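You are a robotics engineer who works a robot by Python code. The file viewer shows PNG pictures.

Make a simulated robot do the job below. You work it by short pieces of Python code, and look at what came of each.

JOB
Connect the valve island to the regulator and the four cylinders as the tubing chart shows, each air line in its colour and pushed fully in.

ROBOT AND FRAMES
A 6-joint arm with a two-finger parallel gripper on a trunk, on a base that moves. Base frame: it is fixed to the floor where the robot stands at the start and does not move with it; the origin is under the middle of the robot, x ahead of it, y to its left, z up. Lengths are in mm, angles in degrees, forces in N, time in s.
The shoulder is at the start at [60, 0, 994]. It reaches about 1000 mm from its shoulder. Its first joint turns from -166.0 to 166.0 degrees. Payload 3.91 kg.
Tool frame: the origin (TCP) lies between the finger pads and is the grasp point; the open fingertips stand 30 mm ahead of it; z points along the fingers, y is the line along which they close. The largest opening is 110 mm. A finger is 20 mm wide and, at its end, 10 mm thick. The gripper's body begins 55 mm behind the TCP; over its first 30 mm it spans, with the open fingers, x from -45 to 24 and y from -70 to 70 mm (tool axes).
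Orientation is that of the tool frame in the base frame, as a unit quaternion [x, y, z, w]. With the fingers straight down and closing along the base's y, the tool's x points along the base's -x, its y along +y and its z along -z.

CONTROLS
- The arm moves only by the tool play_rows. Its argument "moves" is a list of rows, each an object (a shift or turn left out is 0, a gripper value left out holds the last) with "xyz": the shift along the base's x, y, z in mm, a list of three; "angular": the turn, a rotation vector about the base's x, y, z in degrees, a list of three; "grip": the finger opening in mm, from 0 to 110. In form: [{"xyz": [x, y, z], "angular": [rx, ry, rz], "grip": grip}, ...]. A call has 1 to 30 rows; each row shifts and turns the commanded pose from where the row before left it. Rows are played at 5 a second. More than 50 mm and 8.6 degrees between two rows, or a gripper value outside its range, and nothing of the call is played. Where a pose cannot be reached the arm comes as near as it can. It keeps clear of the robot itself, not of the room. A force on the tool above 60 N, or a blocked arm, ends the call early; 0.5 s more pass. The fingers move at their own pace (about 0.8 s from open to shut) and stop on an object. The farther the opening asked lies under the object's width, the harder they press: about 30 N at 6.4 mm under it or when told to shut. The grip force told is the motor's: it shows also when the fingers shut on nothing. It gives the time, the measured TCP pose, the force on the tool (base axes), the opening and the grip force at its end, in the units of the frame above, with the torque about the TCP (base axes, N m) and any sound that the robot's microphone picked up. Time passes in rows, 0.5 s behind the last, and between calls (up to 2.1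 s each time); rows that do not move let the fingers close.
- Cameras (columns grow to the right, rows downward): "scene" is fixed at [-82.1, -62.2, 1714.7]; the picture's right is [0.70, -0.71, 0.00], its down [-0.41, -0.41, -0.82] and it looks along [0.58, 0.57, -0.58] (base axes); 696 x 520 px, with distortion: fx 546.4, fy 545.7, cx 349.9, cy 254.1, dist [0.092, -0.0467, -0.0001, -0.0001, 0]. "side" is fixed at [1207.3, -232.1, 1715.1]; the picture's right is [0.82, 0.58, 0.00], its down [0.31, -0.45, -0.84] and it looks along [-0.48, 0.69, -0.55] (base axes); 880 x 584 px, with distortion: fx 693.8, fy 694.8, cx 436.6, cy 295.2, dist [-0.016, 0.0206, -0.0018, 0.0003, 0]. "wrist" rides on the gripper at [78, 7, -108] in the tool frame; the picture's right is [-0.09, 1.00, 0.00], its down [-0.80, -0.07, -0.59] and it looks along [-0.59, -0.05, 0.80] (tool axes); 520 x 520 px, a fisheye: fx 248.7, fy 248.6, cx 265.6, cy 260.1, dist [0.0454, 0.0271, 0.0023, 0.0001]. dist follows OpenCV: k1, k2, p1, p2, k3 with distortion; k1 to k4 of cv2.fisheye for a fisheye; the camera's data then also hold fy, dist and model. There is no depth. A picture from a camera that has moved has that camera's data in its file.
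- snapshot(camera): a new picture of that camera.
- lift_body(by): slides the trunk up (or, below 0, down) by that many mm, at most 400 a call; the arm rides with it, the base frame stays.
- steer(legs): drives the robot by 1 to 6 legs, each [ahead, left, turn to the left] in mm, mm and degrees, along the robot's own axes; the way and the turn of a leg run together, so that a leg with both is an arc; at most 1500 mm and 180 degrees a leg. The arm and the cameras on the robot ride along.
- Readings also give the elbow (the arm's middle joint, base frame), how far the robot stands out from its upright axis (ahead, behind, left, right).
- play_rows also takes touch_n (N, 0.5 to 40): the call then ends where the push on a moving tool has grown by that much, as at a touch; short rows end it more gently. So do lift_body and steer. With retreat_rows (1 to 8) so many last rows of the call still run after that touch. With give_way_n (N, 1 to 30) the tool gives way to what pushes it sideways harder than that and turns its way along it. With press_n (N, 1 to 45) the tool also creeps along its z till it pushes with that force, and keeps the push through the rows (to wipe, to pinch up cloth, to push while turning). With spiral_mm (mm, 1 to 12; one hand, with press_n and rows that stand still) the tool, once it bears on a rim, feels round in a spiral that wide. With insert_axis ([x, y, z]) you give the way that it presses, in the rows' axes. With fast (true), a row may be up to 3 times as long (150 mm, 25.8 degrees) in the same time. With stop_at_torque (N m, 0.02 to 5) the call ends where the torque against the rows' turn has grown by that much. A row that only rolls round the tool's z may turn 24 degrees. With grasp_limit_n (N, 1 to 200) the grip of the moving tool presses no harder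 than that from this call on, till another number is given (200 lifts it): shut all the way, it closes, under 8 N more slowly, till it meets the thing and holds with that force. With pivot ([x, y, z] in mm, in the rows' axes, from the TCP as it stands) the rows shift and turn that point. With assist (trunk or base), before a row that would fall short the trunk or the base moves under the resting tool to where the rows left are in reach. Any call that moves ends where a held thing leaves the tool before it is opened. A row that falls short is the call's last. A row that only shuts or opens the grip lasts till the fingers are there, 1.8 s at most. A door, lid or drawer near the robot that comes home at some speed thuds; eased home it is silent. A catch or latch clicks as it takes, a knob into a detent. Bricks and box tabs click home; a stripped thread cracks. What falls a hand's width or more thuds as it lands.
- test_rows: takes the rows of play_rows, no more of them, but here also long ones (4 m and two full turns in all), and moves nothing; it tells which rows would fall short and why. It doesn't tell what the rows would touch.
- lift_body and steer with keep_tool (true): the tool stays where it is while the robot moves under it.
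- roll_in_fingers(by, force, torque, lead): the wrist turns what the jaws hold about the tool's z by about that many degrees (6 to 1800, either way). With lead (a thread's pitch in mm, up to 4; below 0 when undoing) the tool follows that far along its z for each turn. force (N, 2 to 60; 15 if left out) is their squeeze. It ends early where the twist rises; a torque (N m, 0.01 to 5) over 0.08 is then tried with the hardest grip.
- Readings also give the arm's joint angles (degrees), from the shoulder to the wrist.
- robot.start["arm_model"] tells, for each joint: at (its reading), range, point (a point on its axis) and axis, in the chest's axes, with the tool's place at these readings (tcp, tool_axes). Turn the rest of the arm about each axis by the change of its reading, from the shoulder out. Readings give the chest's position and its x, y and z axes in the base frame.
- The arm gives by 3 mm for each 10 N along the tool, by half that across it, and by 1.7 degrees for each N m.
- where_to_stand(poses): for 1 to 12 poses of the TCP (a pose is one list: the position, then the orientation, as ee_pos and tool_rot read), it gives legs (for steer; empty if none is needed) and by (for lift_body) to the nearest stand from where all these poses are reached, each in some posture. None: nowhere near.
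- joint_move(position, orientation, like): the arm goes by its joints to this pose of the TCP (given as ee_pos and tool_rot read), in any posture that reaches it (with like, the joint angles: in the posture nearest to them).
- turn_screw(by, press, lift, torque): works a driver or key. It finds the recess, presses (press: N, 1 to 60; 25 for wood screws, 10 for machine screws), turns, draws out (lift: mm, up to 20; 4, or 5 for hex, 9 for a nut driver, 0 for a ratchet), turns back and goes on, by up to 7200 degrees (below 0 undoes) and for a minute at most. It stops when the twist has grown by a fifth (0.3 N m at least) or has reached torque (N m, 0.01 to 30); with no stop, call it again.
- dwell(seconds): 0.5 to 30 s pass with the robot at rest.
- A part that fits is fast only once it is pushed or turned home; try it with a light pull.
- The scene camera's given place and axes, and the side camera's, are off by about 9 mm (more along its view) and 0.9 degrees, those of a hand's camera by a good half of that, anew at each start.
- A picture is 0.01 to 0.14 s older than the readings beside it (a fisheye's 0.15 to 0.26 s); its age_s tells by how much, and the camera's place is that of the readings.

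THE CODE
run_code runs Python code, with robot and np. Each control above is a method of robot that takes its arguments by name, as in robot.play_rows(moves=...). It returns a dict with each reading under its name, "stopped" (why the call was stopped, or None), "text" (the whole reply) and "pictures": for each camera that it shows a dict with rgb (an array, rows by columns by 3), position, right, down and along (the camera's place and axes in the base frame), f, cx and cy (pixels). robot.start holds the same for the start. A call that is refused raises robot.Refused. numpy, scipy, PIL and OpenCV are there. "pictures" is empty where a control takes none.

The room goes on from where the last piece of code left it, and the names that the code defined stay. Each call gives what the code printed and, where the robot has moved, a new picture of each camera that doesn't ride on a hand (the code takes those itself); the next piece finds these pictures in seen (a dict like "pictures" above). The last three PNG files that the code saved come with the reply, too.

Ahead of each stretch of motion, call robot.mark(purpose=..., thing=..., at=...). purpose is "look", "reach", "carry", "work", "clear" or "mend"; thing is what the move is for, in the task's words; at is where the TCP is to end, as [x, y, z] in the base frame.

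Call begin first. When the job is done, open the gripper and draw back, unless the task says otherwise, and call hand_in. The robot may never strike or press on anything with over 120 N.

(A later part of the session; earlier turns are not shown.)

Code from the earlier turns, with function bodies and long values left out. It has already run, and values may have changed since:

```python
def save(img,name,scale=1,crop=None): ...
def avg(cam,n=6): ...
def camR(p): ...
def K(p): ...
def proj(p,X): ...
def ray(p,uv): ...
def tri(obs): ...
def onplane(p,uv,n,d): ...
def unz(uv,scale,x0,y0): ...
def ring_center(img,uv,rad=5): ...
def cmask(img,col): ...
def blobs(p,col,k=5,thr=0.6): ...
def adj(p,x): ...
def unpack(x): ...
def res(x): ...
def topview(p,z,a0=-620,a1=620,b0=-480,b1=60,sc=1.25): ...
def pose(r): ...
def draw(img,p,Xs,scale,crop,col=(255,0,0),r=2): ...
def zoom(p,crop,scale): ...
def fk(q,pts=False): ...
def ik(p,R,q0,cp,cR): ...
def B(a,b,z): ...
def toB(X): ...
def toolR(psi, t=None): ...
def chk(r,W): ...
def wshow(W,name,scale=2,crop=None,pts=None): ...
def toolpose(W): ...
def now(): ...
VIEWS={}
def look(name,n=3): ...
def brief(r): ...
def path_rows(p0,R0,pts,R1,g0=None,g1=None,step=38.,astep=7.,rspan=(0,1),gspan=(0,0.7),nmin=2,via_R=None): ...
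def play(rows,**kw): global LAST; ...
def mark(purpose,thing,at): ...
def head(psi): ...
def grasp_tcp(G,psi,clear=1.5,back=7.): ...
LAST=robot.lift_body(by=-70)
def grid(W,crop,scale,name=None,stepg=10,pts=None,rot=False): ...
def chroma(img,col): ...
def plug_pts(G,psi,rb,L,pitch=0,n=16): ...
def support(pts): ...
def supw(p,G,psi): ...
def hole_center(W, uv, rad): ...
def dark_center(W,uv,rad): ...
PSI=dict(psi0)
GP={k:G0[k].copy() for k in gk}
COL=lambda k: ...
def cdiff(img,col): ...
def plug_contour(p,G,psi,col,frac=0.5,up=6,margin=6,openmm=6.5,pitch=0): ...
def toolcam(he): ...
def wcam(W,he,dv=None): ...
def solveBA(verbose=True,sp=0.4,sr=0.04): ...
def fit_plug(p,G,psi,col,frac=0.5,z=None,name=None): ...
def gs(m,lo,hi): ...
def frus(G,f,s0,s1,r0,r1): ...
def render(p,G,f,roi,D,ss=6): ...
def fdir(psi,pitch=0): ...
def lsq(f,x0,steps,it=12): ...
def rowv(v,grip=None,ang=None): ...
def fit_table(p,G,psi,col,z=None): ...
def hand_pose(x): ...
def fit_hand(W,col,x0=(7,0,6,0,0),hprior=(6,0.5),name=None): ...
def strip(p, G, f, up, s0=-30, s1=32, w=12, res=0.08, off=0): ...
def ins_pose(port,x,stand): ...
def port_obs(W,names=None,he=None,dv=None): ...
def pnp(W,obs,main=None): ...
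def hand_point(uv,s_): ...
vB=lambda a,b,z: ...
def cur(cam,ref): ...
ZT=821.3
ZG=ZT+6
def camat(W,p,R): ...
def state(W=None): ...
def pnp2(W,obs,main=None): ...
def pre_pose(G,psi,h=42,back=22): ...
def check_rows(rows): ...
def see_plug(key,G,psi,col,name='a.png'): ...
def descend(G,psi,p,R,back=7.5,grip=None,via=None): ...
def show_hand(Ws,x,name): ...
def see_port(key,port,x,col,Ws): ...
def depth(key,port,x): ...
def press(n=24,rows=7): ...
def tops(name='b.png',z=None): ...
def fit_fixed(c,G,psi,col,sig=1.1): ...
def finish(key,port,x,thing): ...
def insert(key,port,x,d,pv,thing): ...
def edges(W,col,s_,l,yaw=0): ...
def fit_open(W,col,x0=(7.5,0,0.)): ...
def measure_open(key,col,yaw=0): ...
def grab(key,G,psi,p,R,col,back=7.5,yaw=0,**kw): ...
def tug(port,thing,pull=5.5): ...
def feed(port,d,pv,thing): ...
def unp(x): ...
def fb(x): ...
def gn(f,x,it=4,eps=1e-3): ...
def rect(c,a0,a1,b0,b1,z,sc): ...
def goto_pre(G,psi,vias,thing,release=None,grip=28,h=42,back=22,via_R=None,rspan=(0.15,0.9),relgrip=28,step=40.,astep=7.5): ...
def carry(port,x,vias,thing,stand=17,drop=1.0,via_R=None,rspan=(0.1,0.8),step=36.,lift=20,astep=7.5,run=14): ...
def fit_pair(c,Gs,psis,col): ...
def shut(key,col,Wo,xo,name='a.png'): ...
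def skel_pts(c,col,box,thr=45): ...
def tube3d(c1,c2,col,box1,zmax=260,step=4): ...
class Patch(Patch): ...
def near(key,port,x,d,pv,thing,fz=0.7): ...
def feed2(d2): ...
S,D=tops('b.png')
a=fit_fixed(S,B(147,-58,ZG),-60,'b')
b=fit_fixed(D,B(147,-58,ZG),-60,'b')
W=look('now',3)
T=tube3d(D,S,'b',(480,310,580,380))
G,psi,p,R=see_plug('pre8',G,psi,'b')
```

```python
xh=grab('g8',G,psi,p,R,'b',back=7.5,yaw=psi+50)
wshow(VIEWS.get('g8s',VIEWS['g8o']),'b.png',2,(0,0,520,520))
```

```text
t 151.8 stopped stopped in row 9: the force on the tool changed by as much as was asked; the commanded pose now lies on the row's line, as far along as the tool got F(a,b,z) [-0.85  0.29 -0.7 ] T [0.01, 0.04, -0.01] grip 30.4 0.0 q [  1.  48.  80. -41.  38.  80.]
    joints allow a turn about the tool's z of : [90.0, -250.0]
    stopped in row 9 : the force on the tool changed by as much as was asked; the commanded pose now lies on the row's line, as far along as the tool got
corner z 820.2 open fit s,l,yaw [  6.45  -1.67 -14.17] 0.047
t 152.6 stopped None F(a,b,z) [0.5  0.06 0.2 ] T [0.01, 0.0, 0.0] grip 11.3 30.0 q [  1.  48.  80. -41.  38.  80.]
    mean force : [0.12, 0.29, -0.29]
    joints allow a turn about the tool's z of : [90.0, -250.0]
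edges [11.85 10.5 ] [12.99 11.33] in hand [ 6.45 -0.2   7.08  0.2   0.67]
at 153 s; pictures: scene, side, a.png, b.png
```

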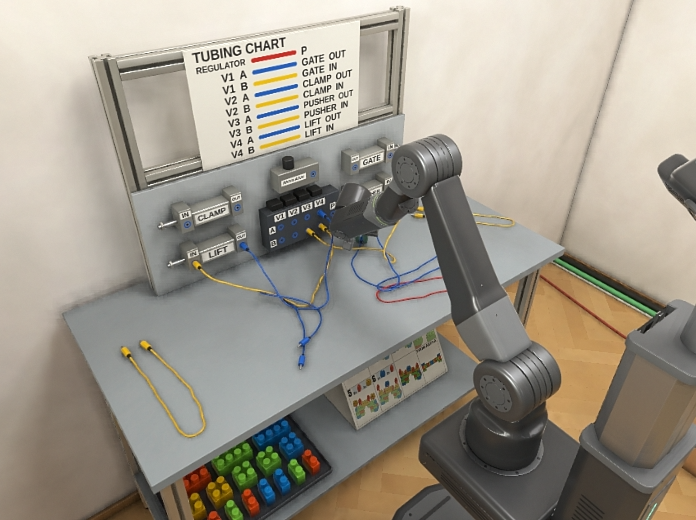

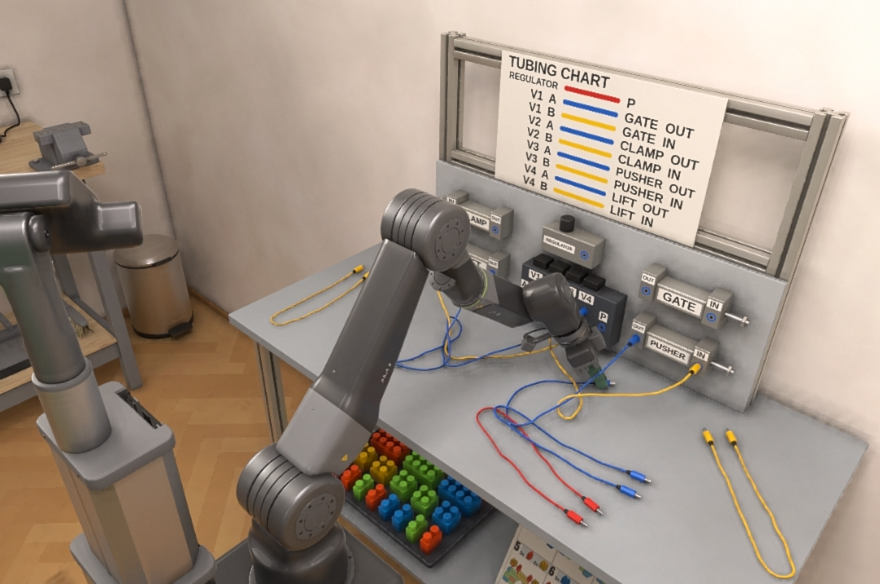

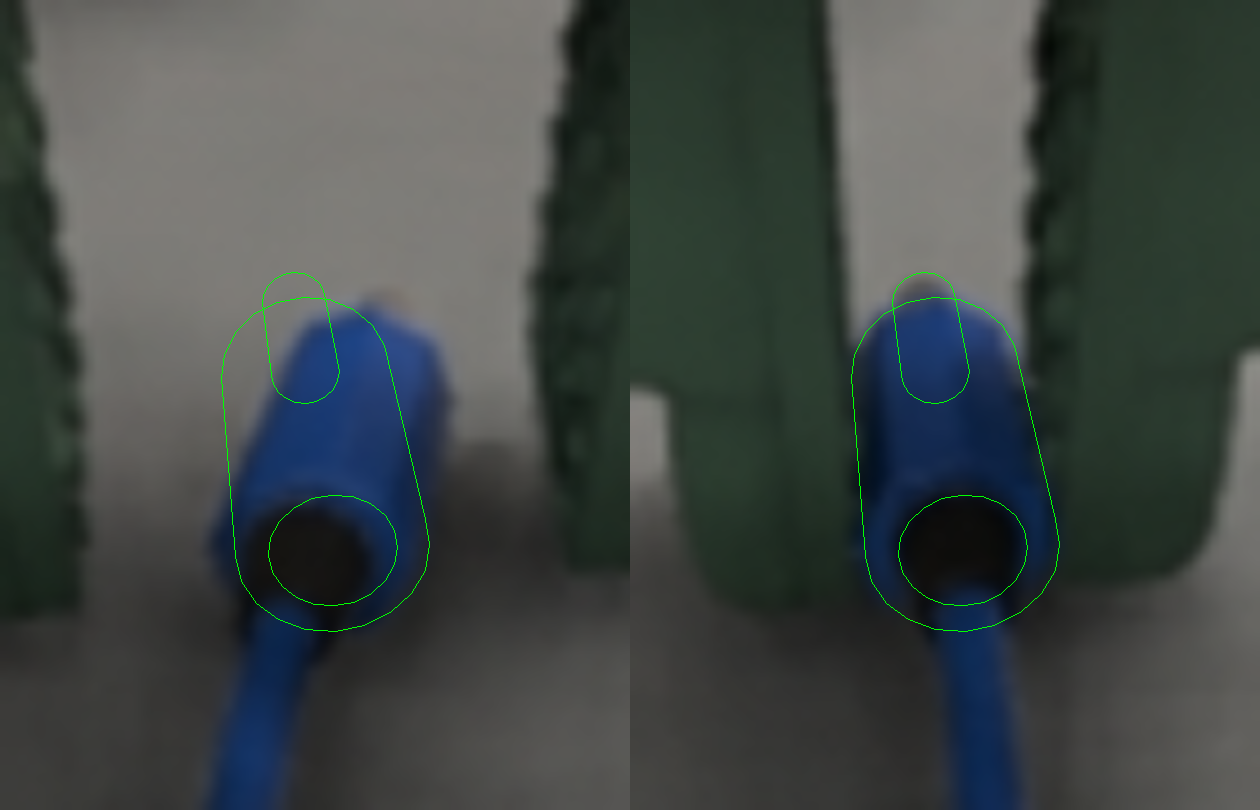

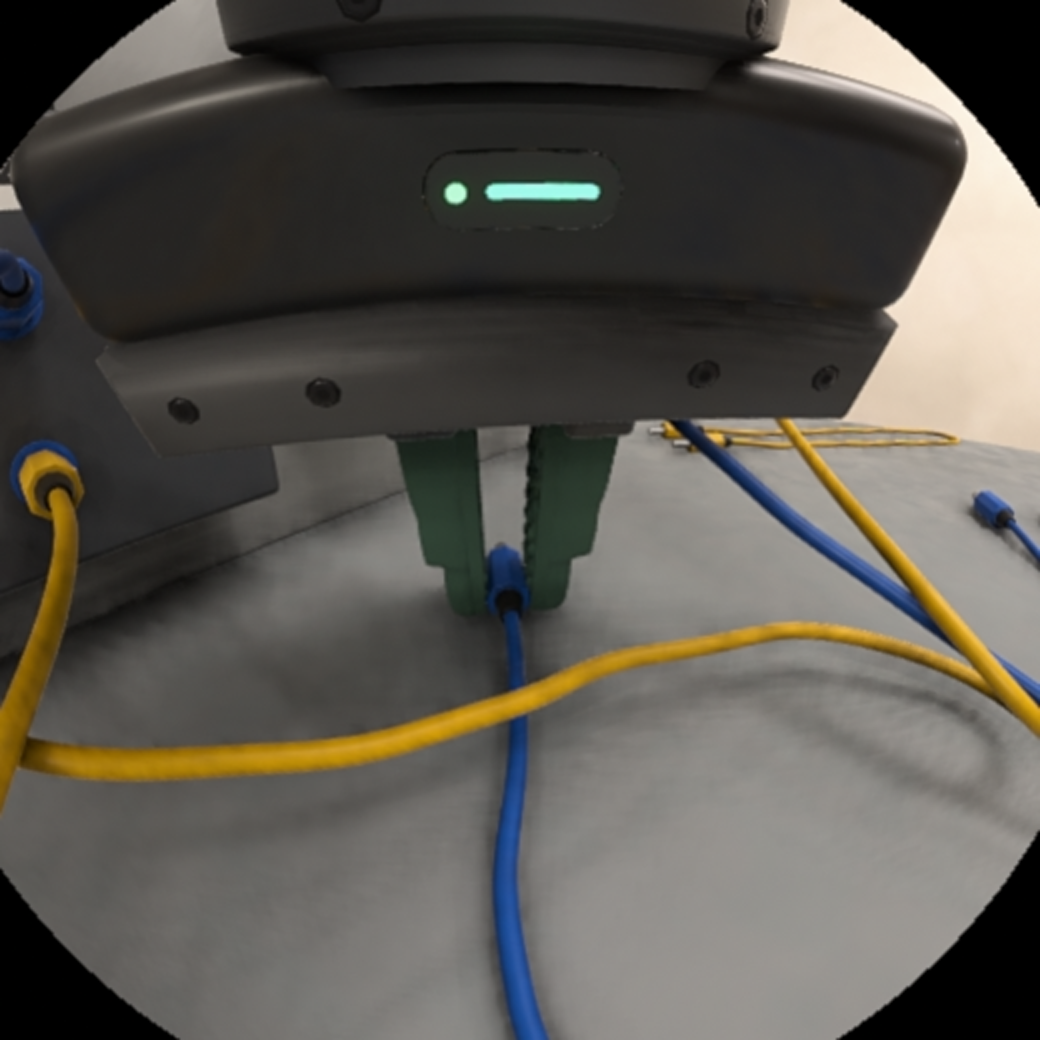

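```python
for k,col in zip(range(1,9),'yyyybbbb'):
    try:
        Wo,Ws=VIEWS[f'g{k}o'],VIEWS[f'g{k}s']
        xo,e=fit_open(Wo,col,(7.5,0,-14 if k==8 else 0))
        print(k,xo,edges(Wo,col,*xo),edges(Ws,col,xo[0],-0.2))
    except Exception as e: print(k,'ERR',e)
```

```text
1 ERR 'g1o'
2 [ 8.06  1.59 -0.27] [12.03 10.39] [11.73 10.01]
3 [ 8.1   1.66 -0.48] [11.97 10.53] [11.8  10.38]
4 [ 7.7   3.97 10.41] [11.91 10.33] [11.31  9.87]
5 [7.56 0.9  0.25] [11.8  10.36] [11.68 10.36]
6 [10.29 -0.57  0.45] [12.2  10.26] [12.76 10.15]
7 [ 7.14 -0.41 -0.46] [11.91 10.45] [11.76 10.38]
8 [  6.46  -1.67 -14.16] [11.85 10.49] [12.98 11.33]
at 153 s; pictures: none, as the robot has not moved
```

```python
e=edges(VIEWS['g8s'],'b',8.0,-0.2); print(e)
xh=np.array([8.0,-0.2,6.15,0.2,0.4])
carry('V3A',xh,[(118,-68,905),(78,-68,958),(30,-58,955)],'blue air line',step=26,lift=22,rspan=(0.1,0.7))
d,pv,Rv=see_port('i8','V3A',xh,'b',VIEWS['g8s'])
```

```text
[12.27 10.46]
t 156.3 stopped None F(a,b,z) [ 0.44  0.46 -1.  ] T [0.01, 0.0, 0.02] grip 11.3 29.9 q [-6. 38. 74. -5. 37.  9.]
    mean force : [0.5, 0.15, -0.44]
    joints allow a turn about the tool's z of : [160.0, -180.0]
pnp [-0.82 -0.11  0.69  0.01 -0.    0.02] {'P': [-0.1, 0.2], 'V1A': [0.1, 0.0], 'V2A': [-0.0, -0.0], 'V3A': [0.0, -0.0], 'V1B': [0.0, 0.1], 'V2B': [0.1, -0.0]} 
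tip to hole [ 1.07 16.57  0.99] axis yaw,pitch [-0.06  0.05] edges then/now [12.27 10.46] [15.38 10.4 ]
at 156 s; pictures: scene, side, a.png, b.png
```

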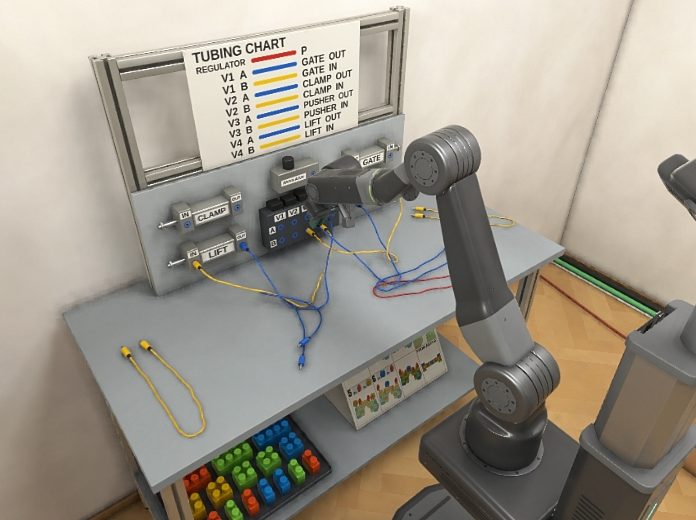

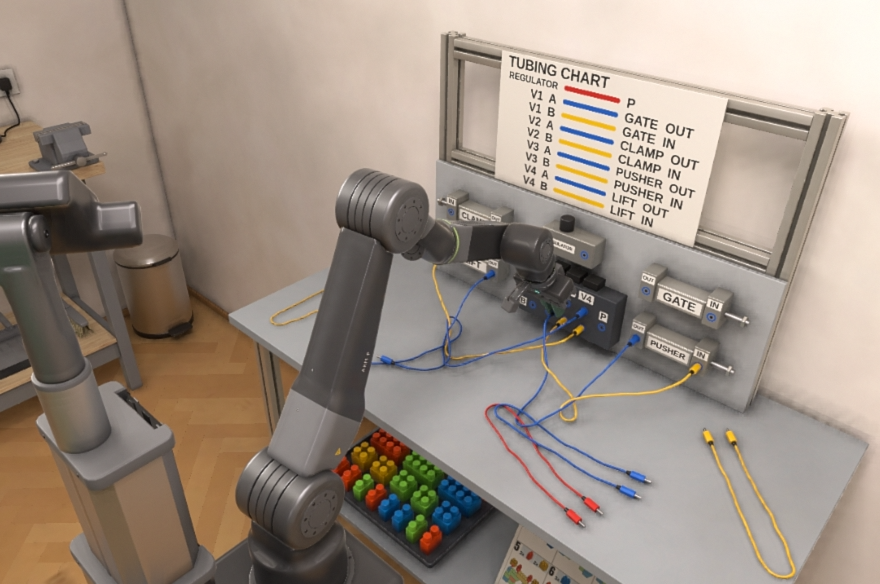

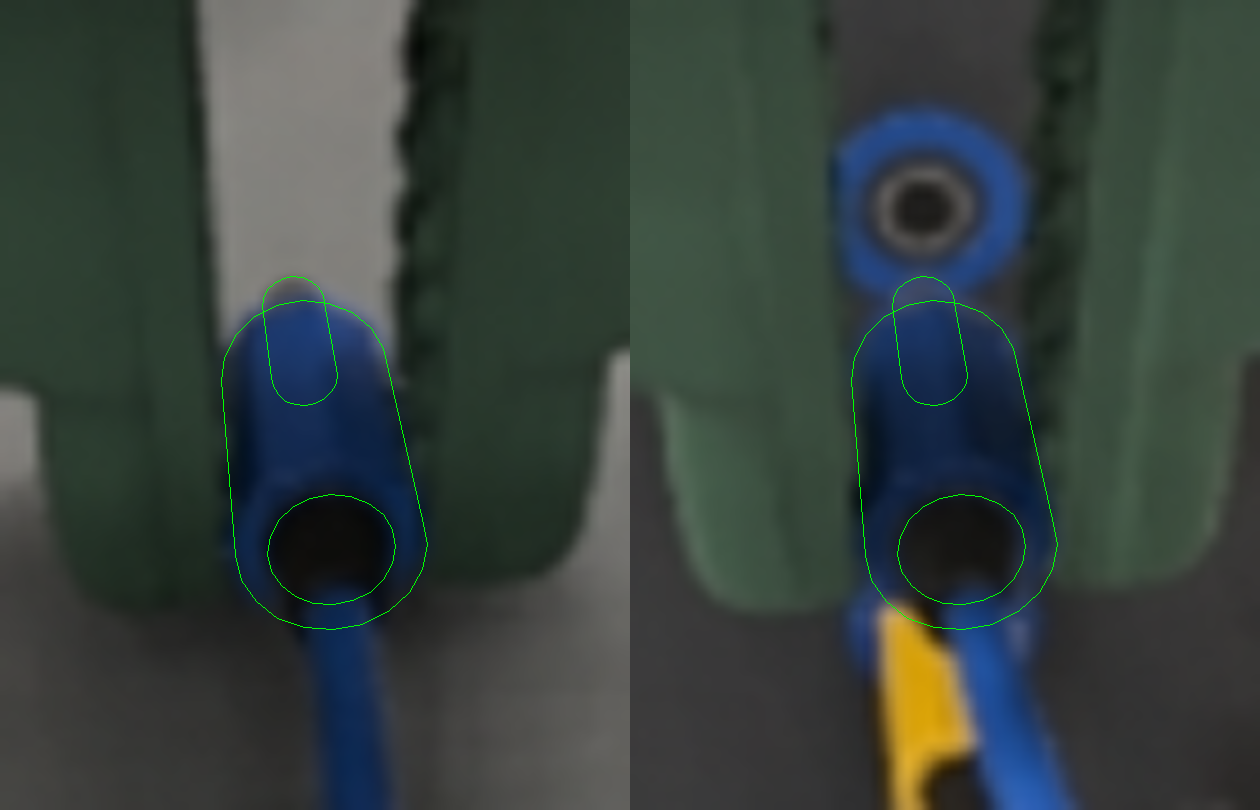

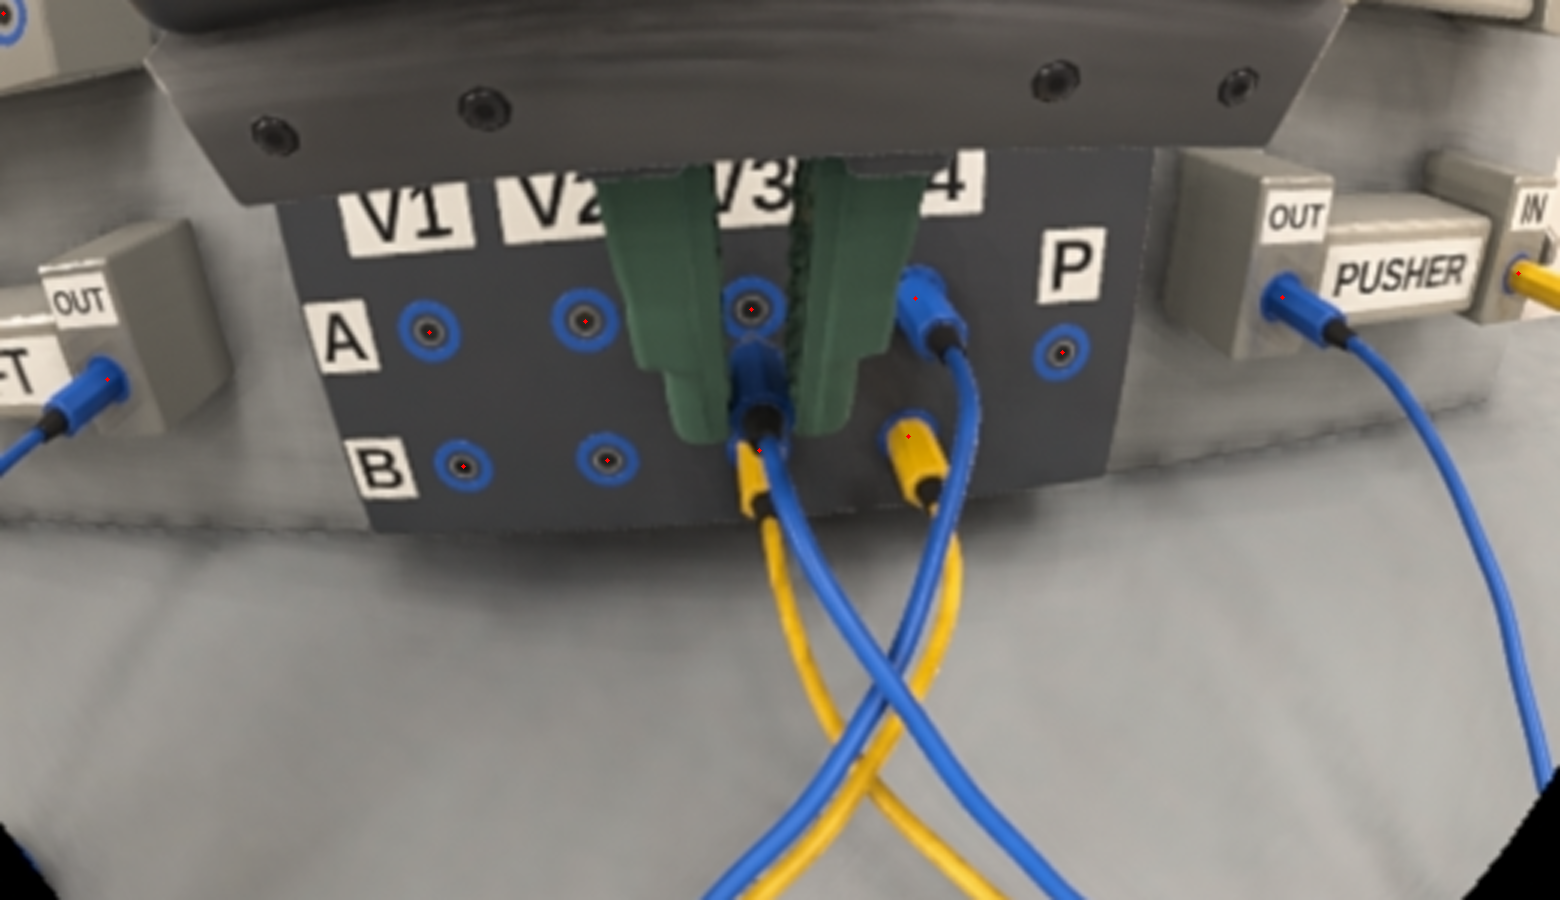

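```python
ok=insert('i8','V3A',xh,d+[0,0,0.1],pv,'blue air line'); print(ok)
S,D=tops('b.png')
```

```text
t 158.8 stopped stopped in row 10: the force on the tool changed by as much as was asked; the commanded pose now lies on the row's line, as far along as the tool got F(a,b,z) [-0.13  0.99 -1.  ] T [0.03, 0.01, -0.03] grip 11.3 30.3 q [-6. 40. 68. -5. 40.  9.]
    joints allow a turn about the tool's z of : [160.0, -180.0]
    stopped in row 10 : the force on the tool changed by as much as was asked; the commanded pose now lies on the row's line, as far along as the tool got
   tip vs hole [-0.09  5.3   1.37] ['GATE OUT', 'P', 'V1A', 'V2A', 'V1B', 'V2B']
t 160.3 stopped None F(a,b,z) [  0.52 -20.91  -1.2 ] T [-0.55, 0.06, -0.02] grip 11.4 29.9 q [-6. 42. 66. -4. 42.  8.]
    mean force : [-1.38, -13.22, 0.1]
    joints allow a turn about the tool's z of : [160.0, -180.0]
    heard : snap
   tip vs hole [ 0.01 10.97  0.5 ] ['GATE OUT', 'P', 'V1A', 'V2A', 'V1B', 'V2B']
t 161.4 stopped None F(a,b,z) [ 0.63  6.74 -2.7 ] T [0.11, -0.04, -0.02] grip 11.3 30.2 q [-6. 41. 68. -5. 40.  9.]
    mean force : [1.72, 6.07, -1.98]
    joints allow a turn about the tool's z of : [160.0, -180.0]
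   tip vs hole [ 0.06 11.2   1.14] ['GATE OUT', 'P', 'V1A', 'V2A', 'V1B', 'V2B']
True
at 161 s; pictures: scene, side, a.png, b.png
```

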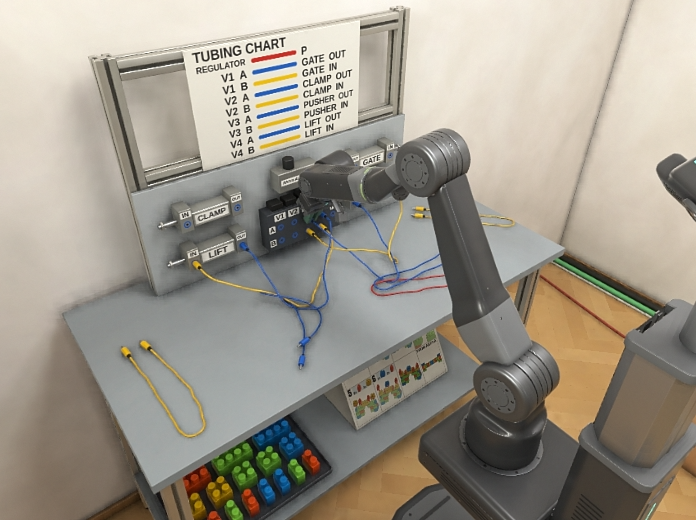

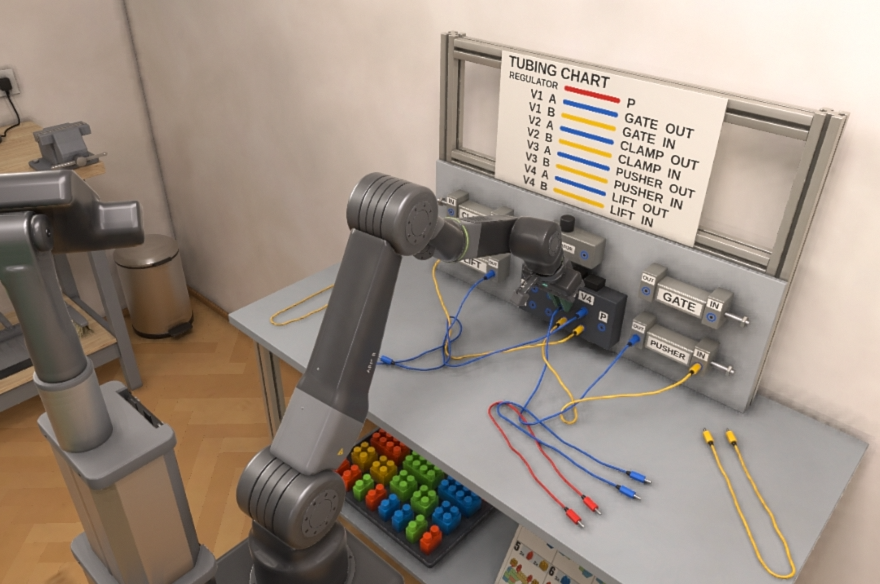

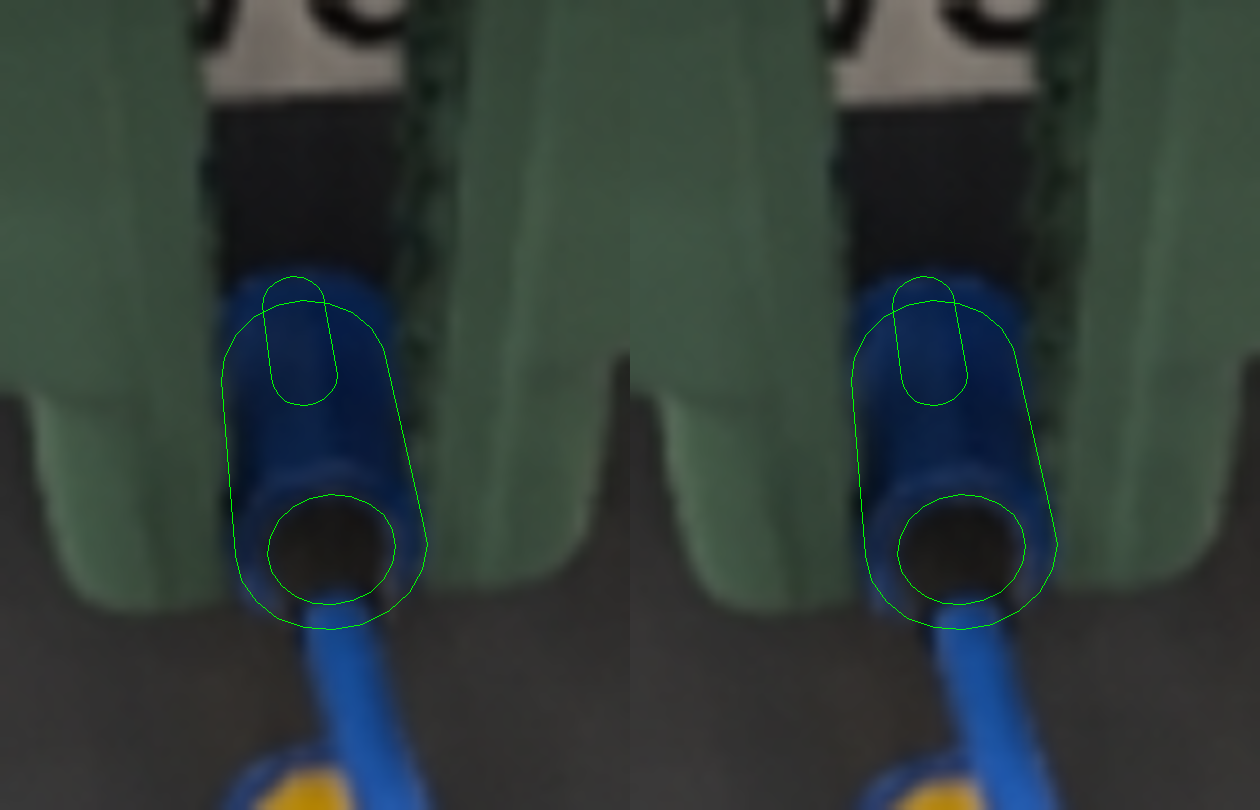

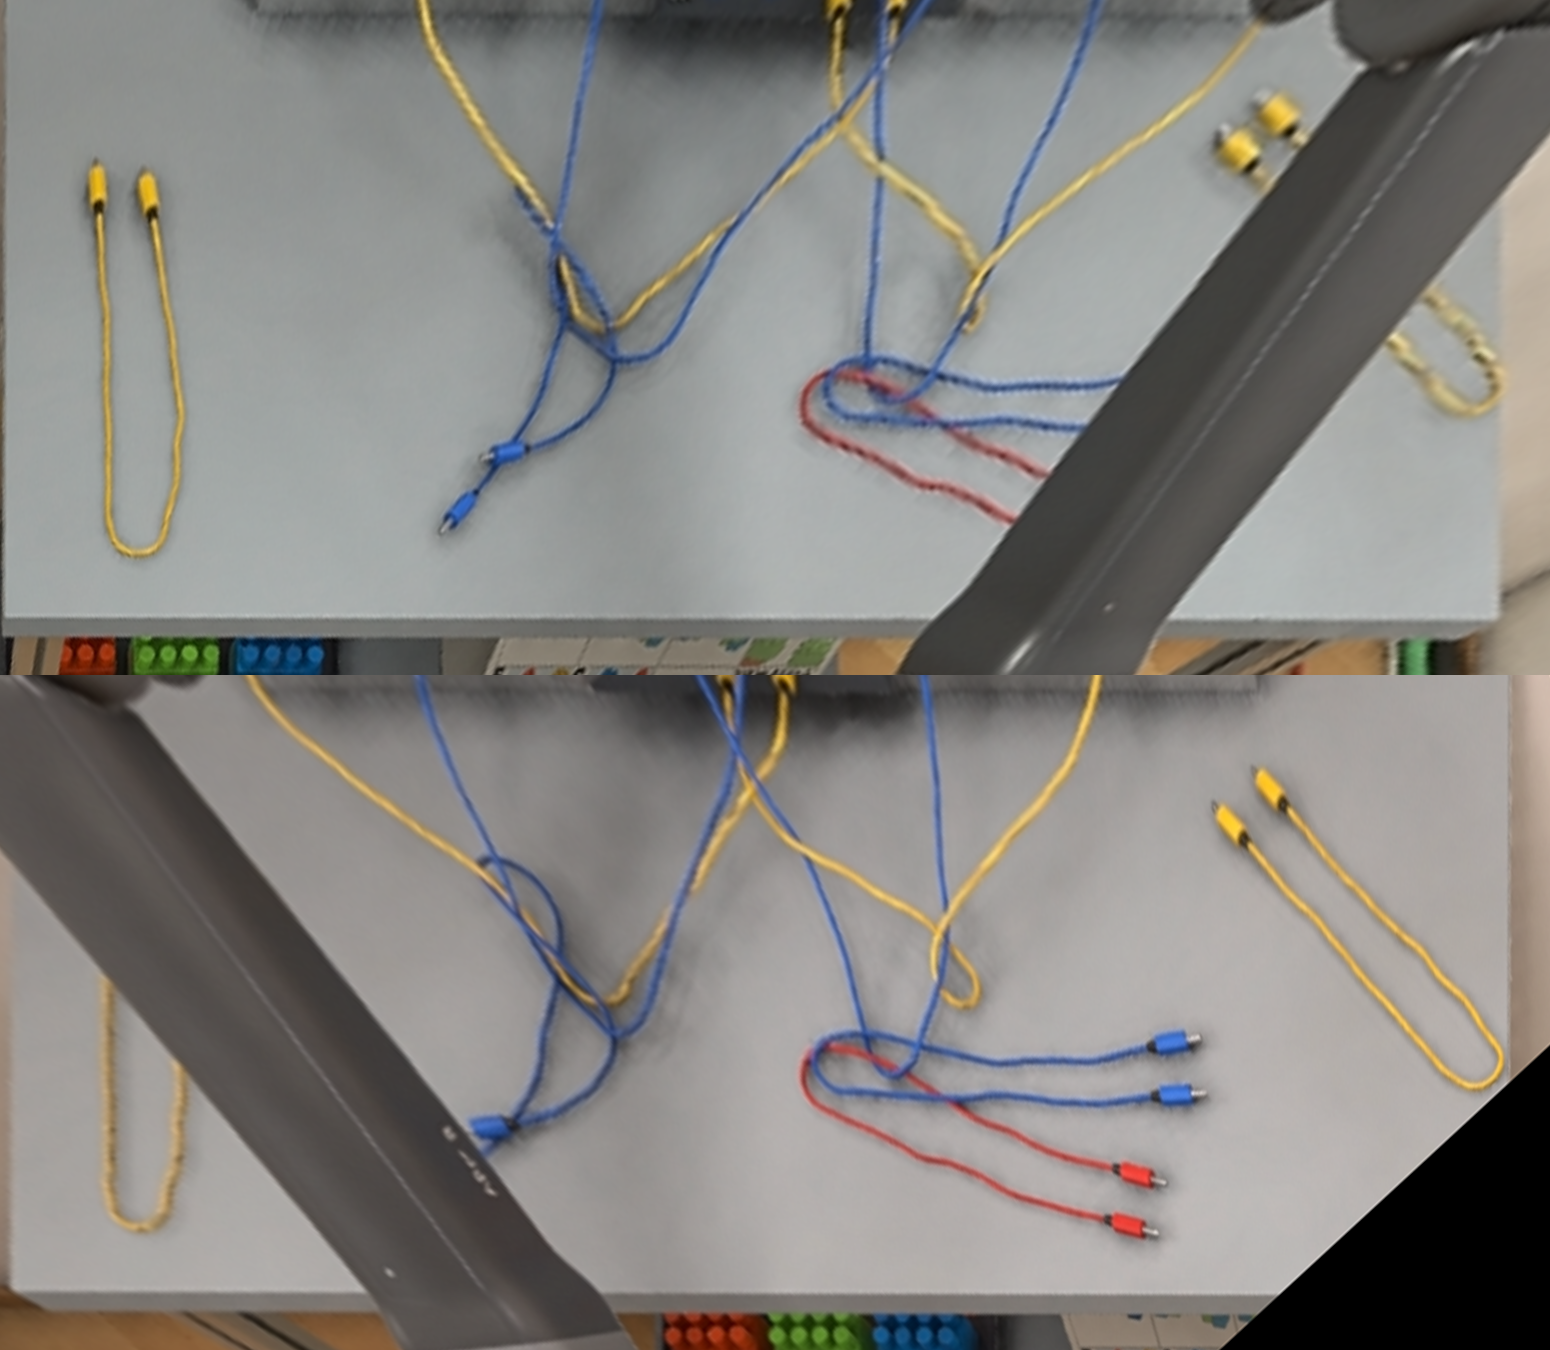

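```python
b=fit_fixed(D,GP['Y4a'],42,'y'); print(toB(b[0]),b[1:])
G=GP['Y4a'].copy(); G[2]=ZG; psi=42.
goto_pre(G,psi,[(50,-75,958),(220,-115,958),(355,-105,910)],'yellow air line (for V1 B)',release='blue air line in V3 A',grip=28,relgrip=26,h=42,back=22,step=44,rspan=(0.2,0.9))
G,psi,p,R=see_plug('pre9',G,psi,'y')
wshow(VIEWS['pre9'],'b.png',2,(0,0,520,520))
```

```text
[366.97 -66.12 827.3 ] (42.69262992246784, 0.025388426900266096)
t 163.1 stopped None F(a,b,z) [ 0.16  0.32 -0.2 ] T [0.03, -0.01, 0.01] grip 26.3 0.0 q [-6. 41. 68. -5. 40.  9.]
    mean force : [-0.1, 0.62, 0.03]
    joints allow a turn about the tool's z of : [160.0, -180.0]
t 166.5 stopped None F(a,b,z) [ 0.72 -0.11  0.4 ] T [-0.04, 0.03, 0.01] grip 26.3 0.0 q [ 37.  61.  32.  32.  82. -82.]
    joints allow a turn about the tool's z of : [250.0, -90.0]
ports [] [0. 0. 0. 0. 0. 0.] plug [365.57 -66.66 827.3 ] 42.1 err 0.027 moved [-0.44 -0.18  0.  ]
at 166 s; pictures: scene, side, a.png, b.png
```

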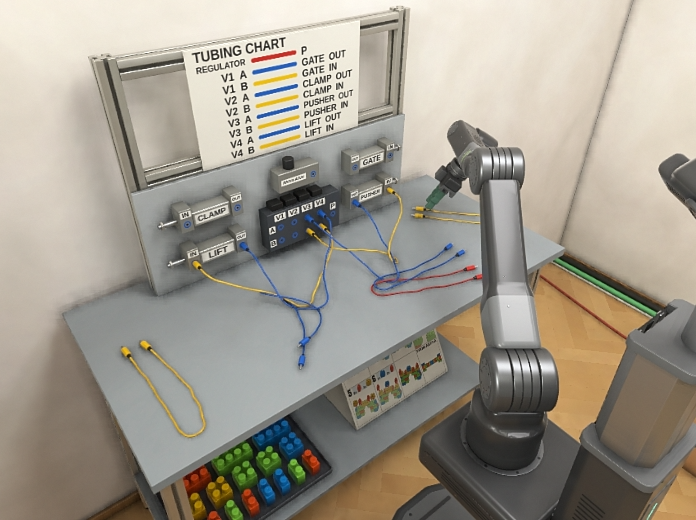

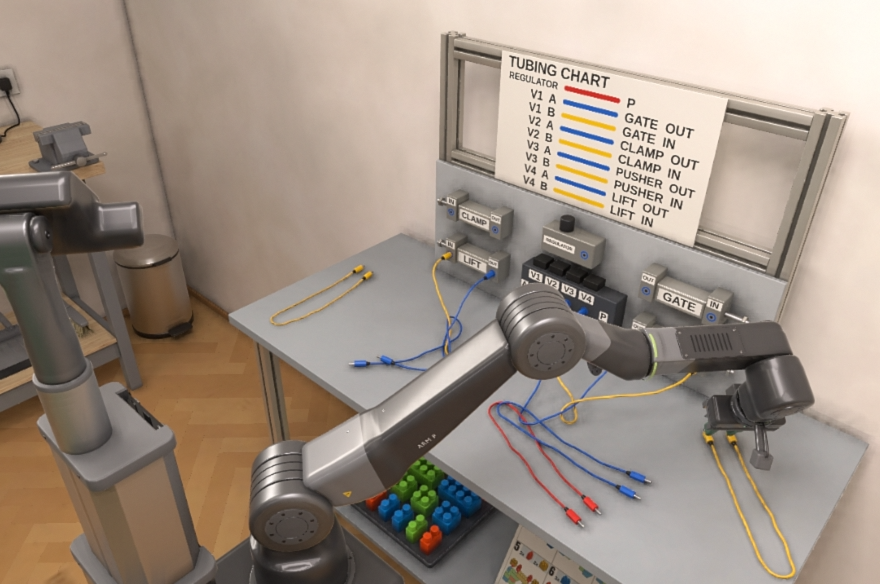

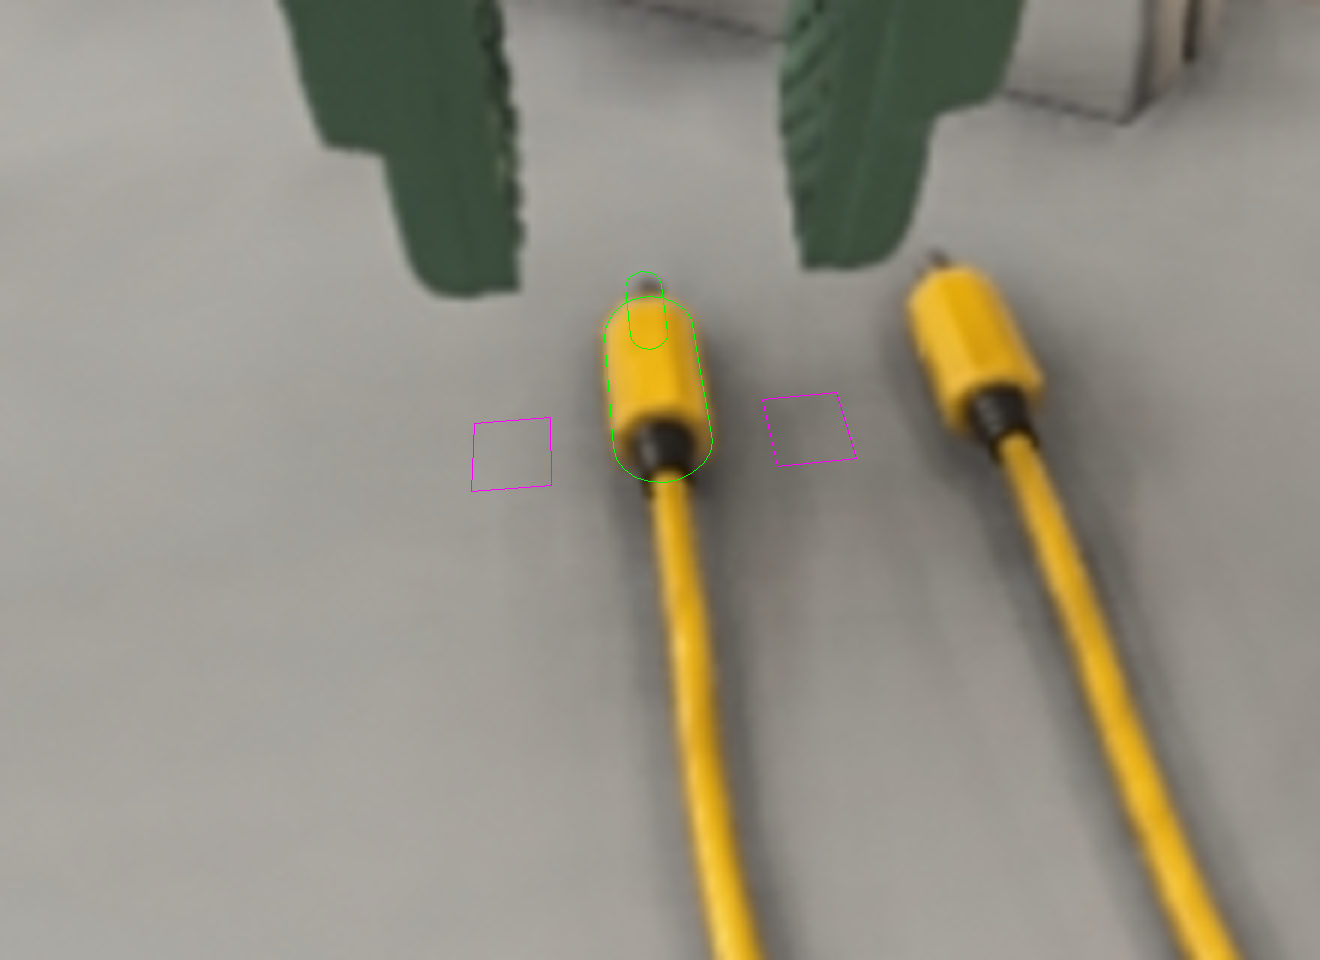

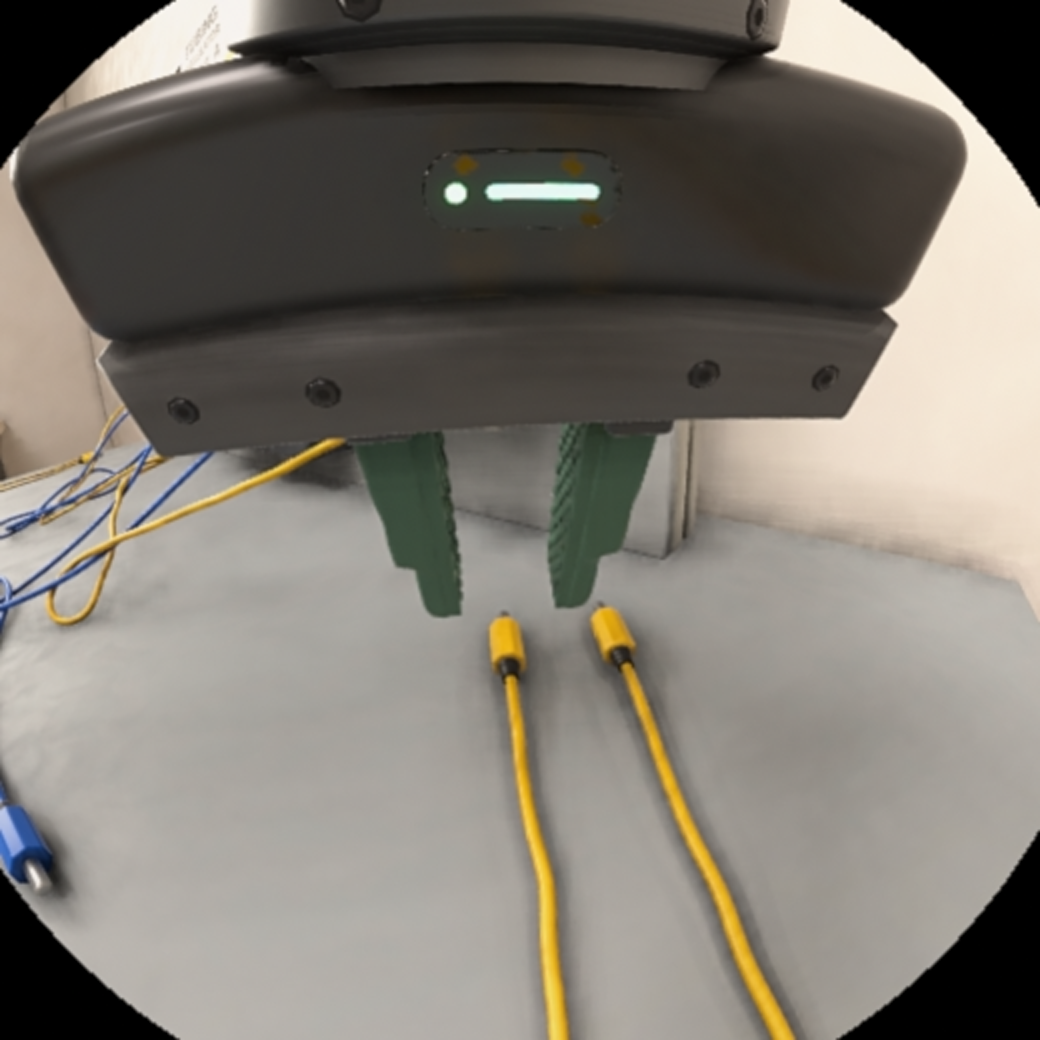

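```python
xh=grab('g9',G,psi,p,R,'y',back=7.5)
```

```text
t 170.1 stopped stopped in row 11: the force on the tool changed by as much as was asked; the commanded pose now lies on the row's line, as far along as the tool got F(a,b,z) [-0.32 -0.65  1.1 ] T [0.02, 0.0, -0.02] grip 26.4 0.0 q [ 35.  64.  34.  32.  76. -83.]
    joints allow a turn about the tool's z of : [250.0, -90.0]
    stopped in row 11 : the force on the tool changed by as much as was asked; the commanded pose now lies on the row's line, as far along as the tool got
corner z 821.1 open fit s,l,yaw [ 7.15 -0.34  0.25] 0.06
t 171.1 stopped None F(a,b,z) [ 0.22 -0.17  0.4 ] T [0.0, -0.01, -0.01] grip 11.6 29.9 q [ 35.  64.  34.  32.  76. -83.]
    mean force : [0.33, -0.19, 0.65]
    joints allow a turn about the tool's z of : [250.0, -90.0]
edges [11.91 10.45] [11.96 10.41] in hand [ 7.15 -0.2   6.11  0.2   0.28]
at 171 s; pictures: scene, side, a.png
```

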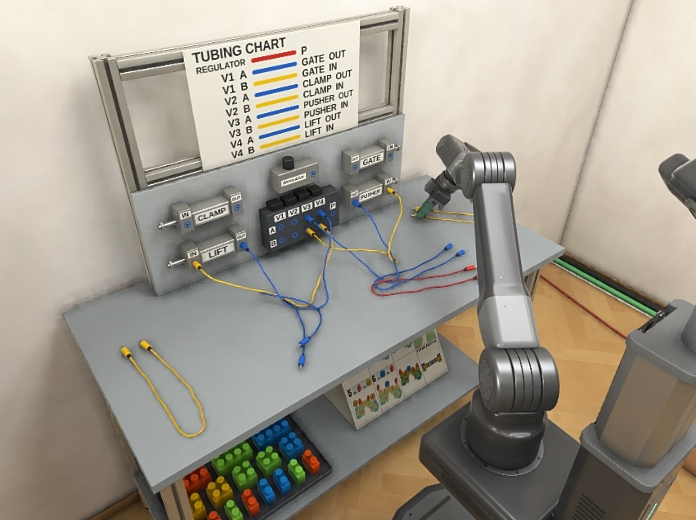

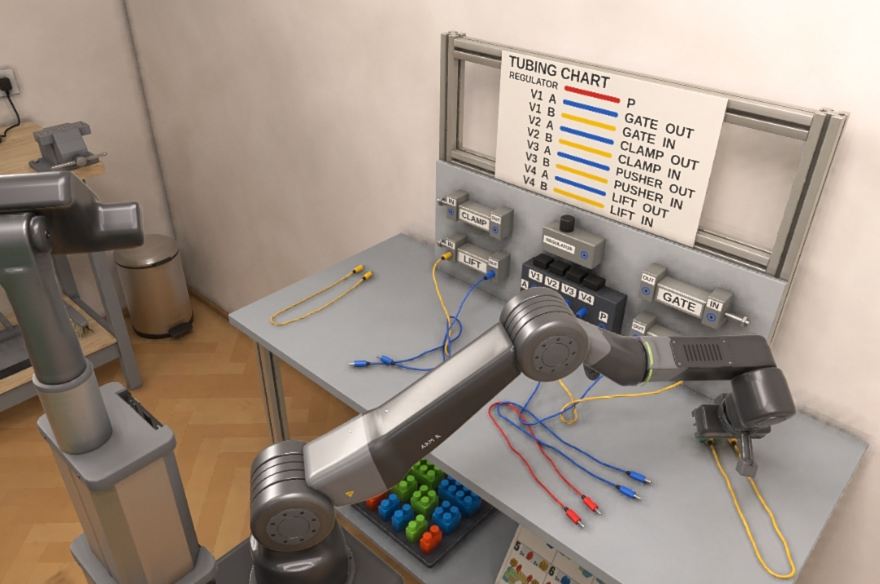

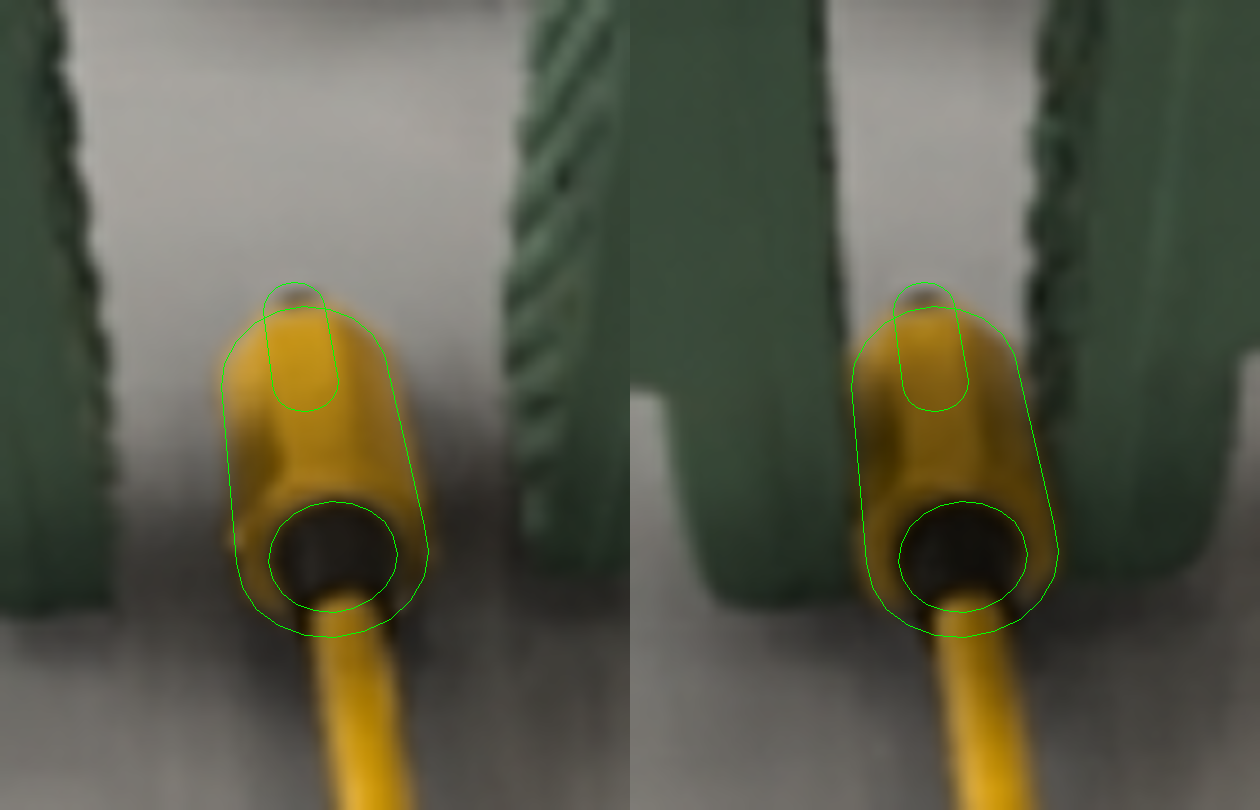

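```python
carry('V1B',xh,[(375,-115,ZT+130),(320,-170,ZT+265),(150,-180,ZT+285),(-25,-150,ZT+215),(-80,-92,ZT+105)],'yellow air line',step=42,lift=20,rspan=(0.35,0.85))
d,pv,Rv=see_port('i9','V1B',xh,'y',VIEWS['g9s'])
S,D=tops('c.png')
```

```text
t 177.2 stopped None F(a,b,z) [ 0.13 -0.19  0.1 ] T [0.01, 0.03, -0.03] grip 11.6 30.4 q [-14.  42.  76. -14.  32.  24.]
    mean force : [0.22, -0.06, -0.07]
    joints allow a turn about the tool's z of : [140.0, -190.0]
pnp [-0.6   1.11  0.36  0.02  0.01  0.03] {'GATE OUT': [-0.1, -0.1], 'P': [0.2, 0.1], 'V1B': [-0.0, 0.0], 'V2B': [0.1, -0.0]} 
tip to hole [ 2.2  16.22  0.9 ] axis yaw,pitch [-0.43 -0.4 ] edges then/now [11.96 10.41] [12.16 10.28]
at 177 s; pictures: scene, side, a.png, b.png, c.png
```

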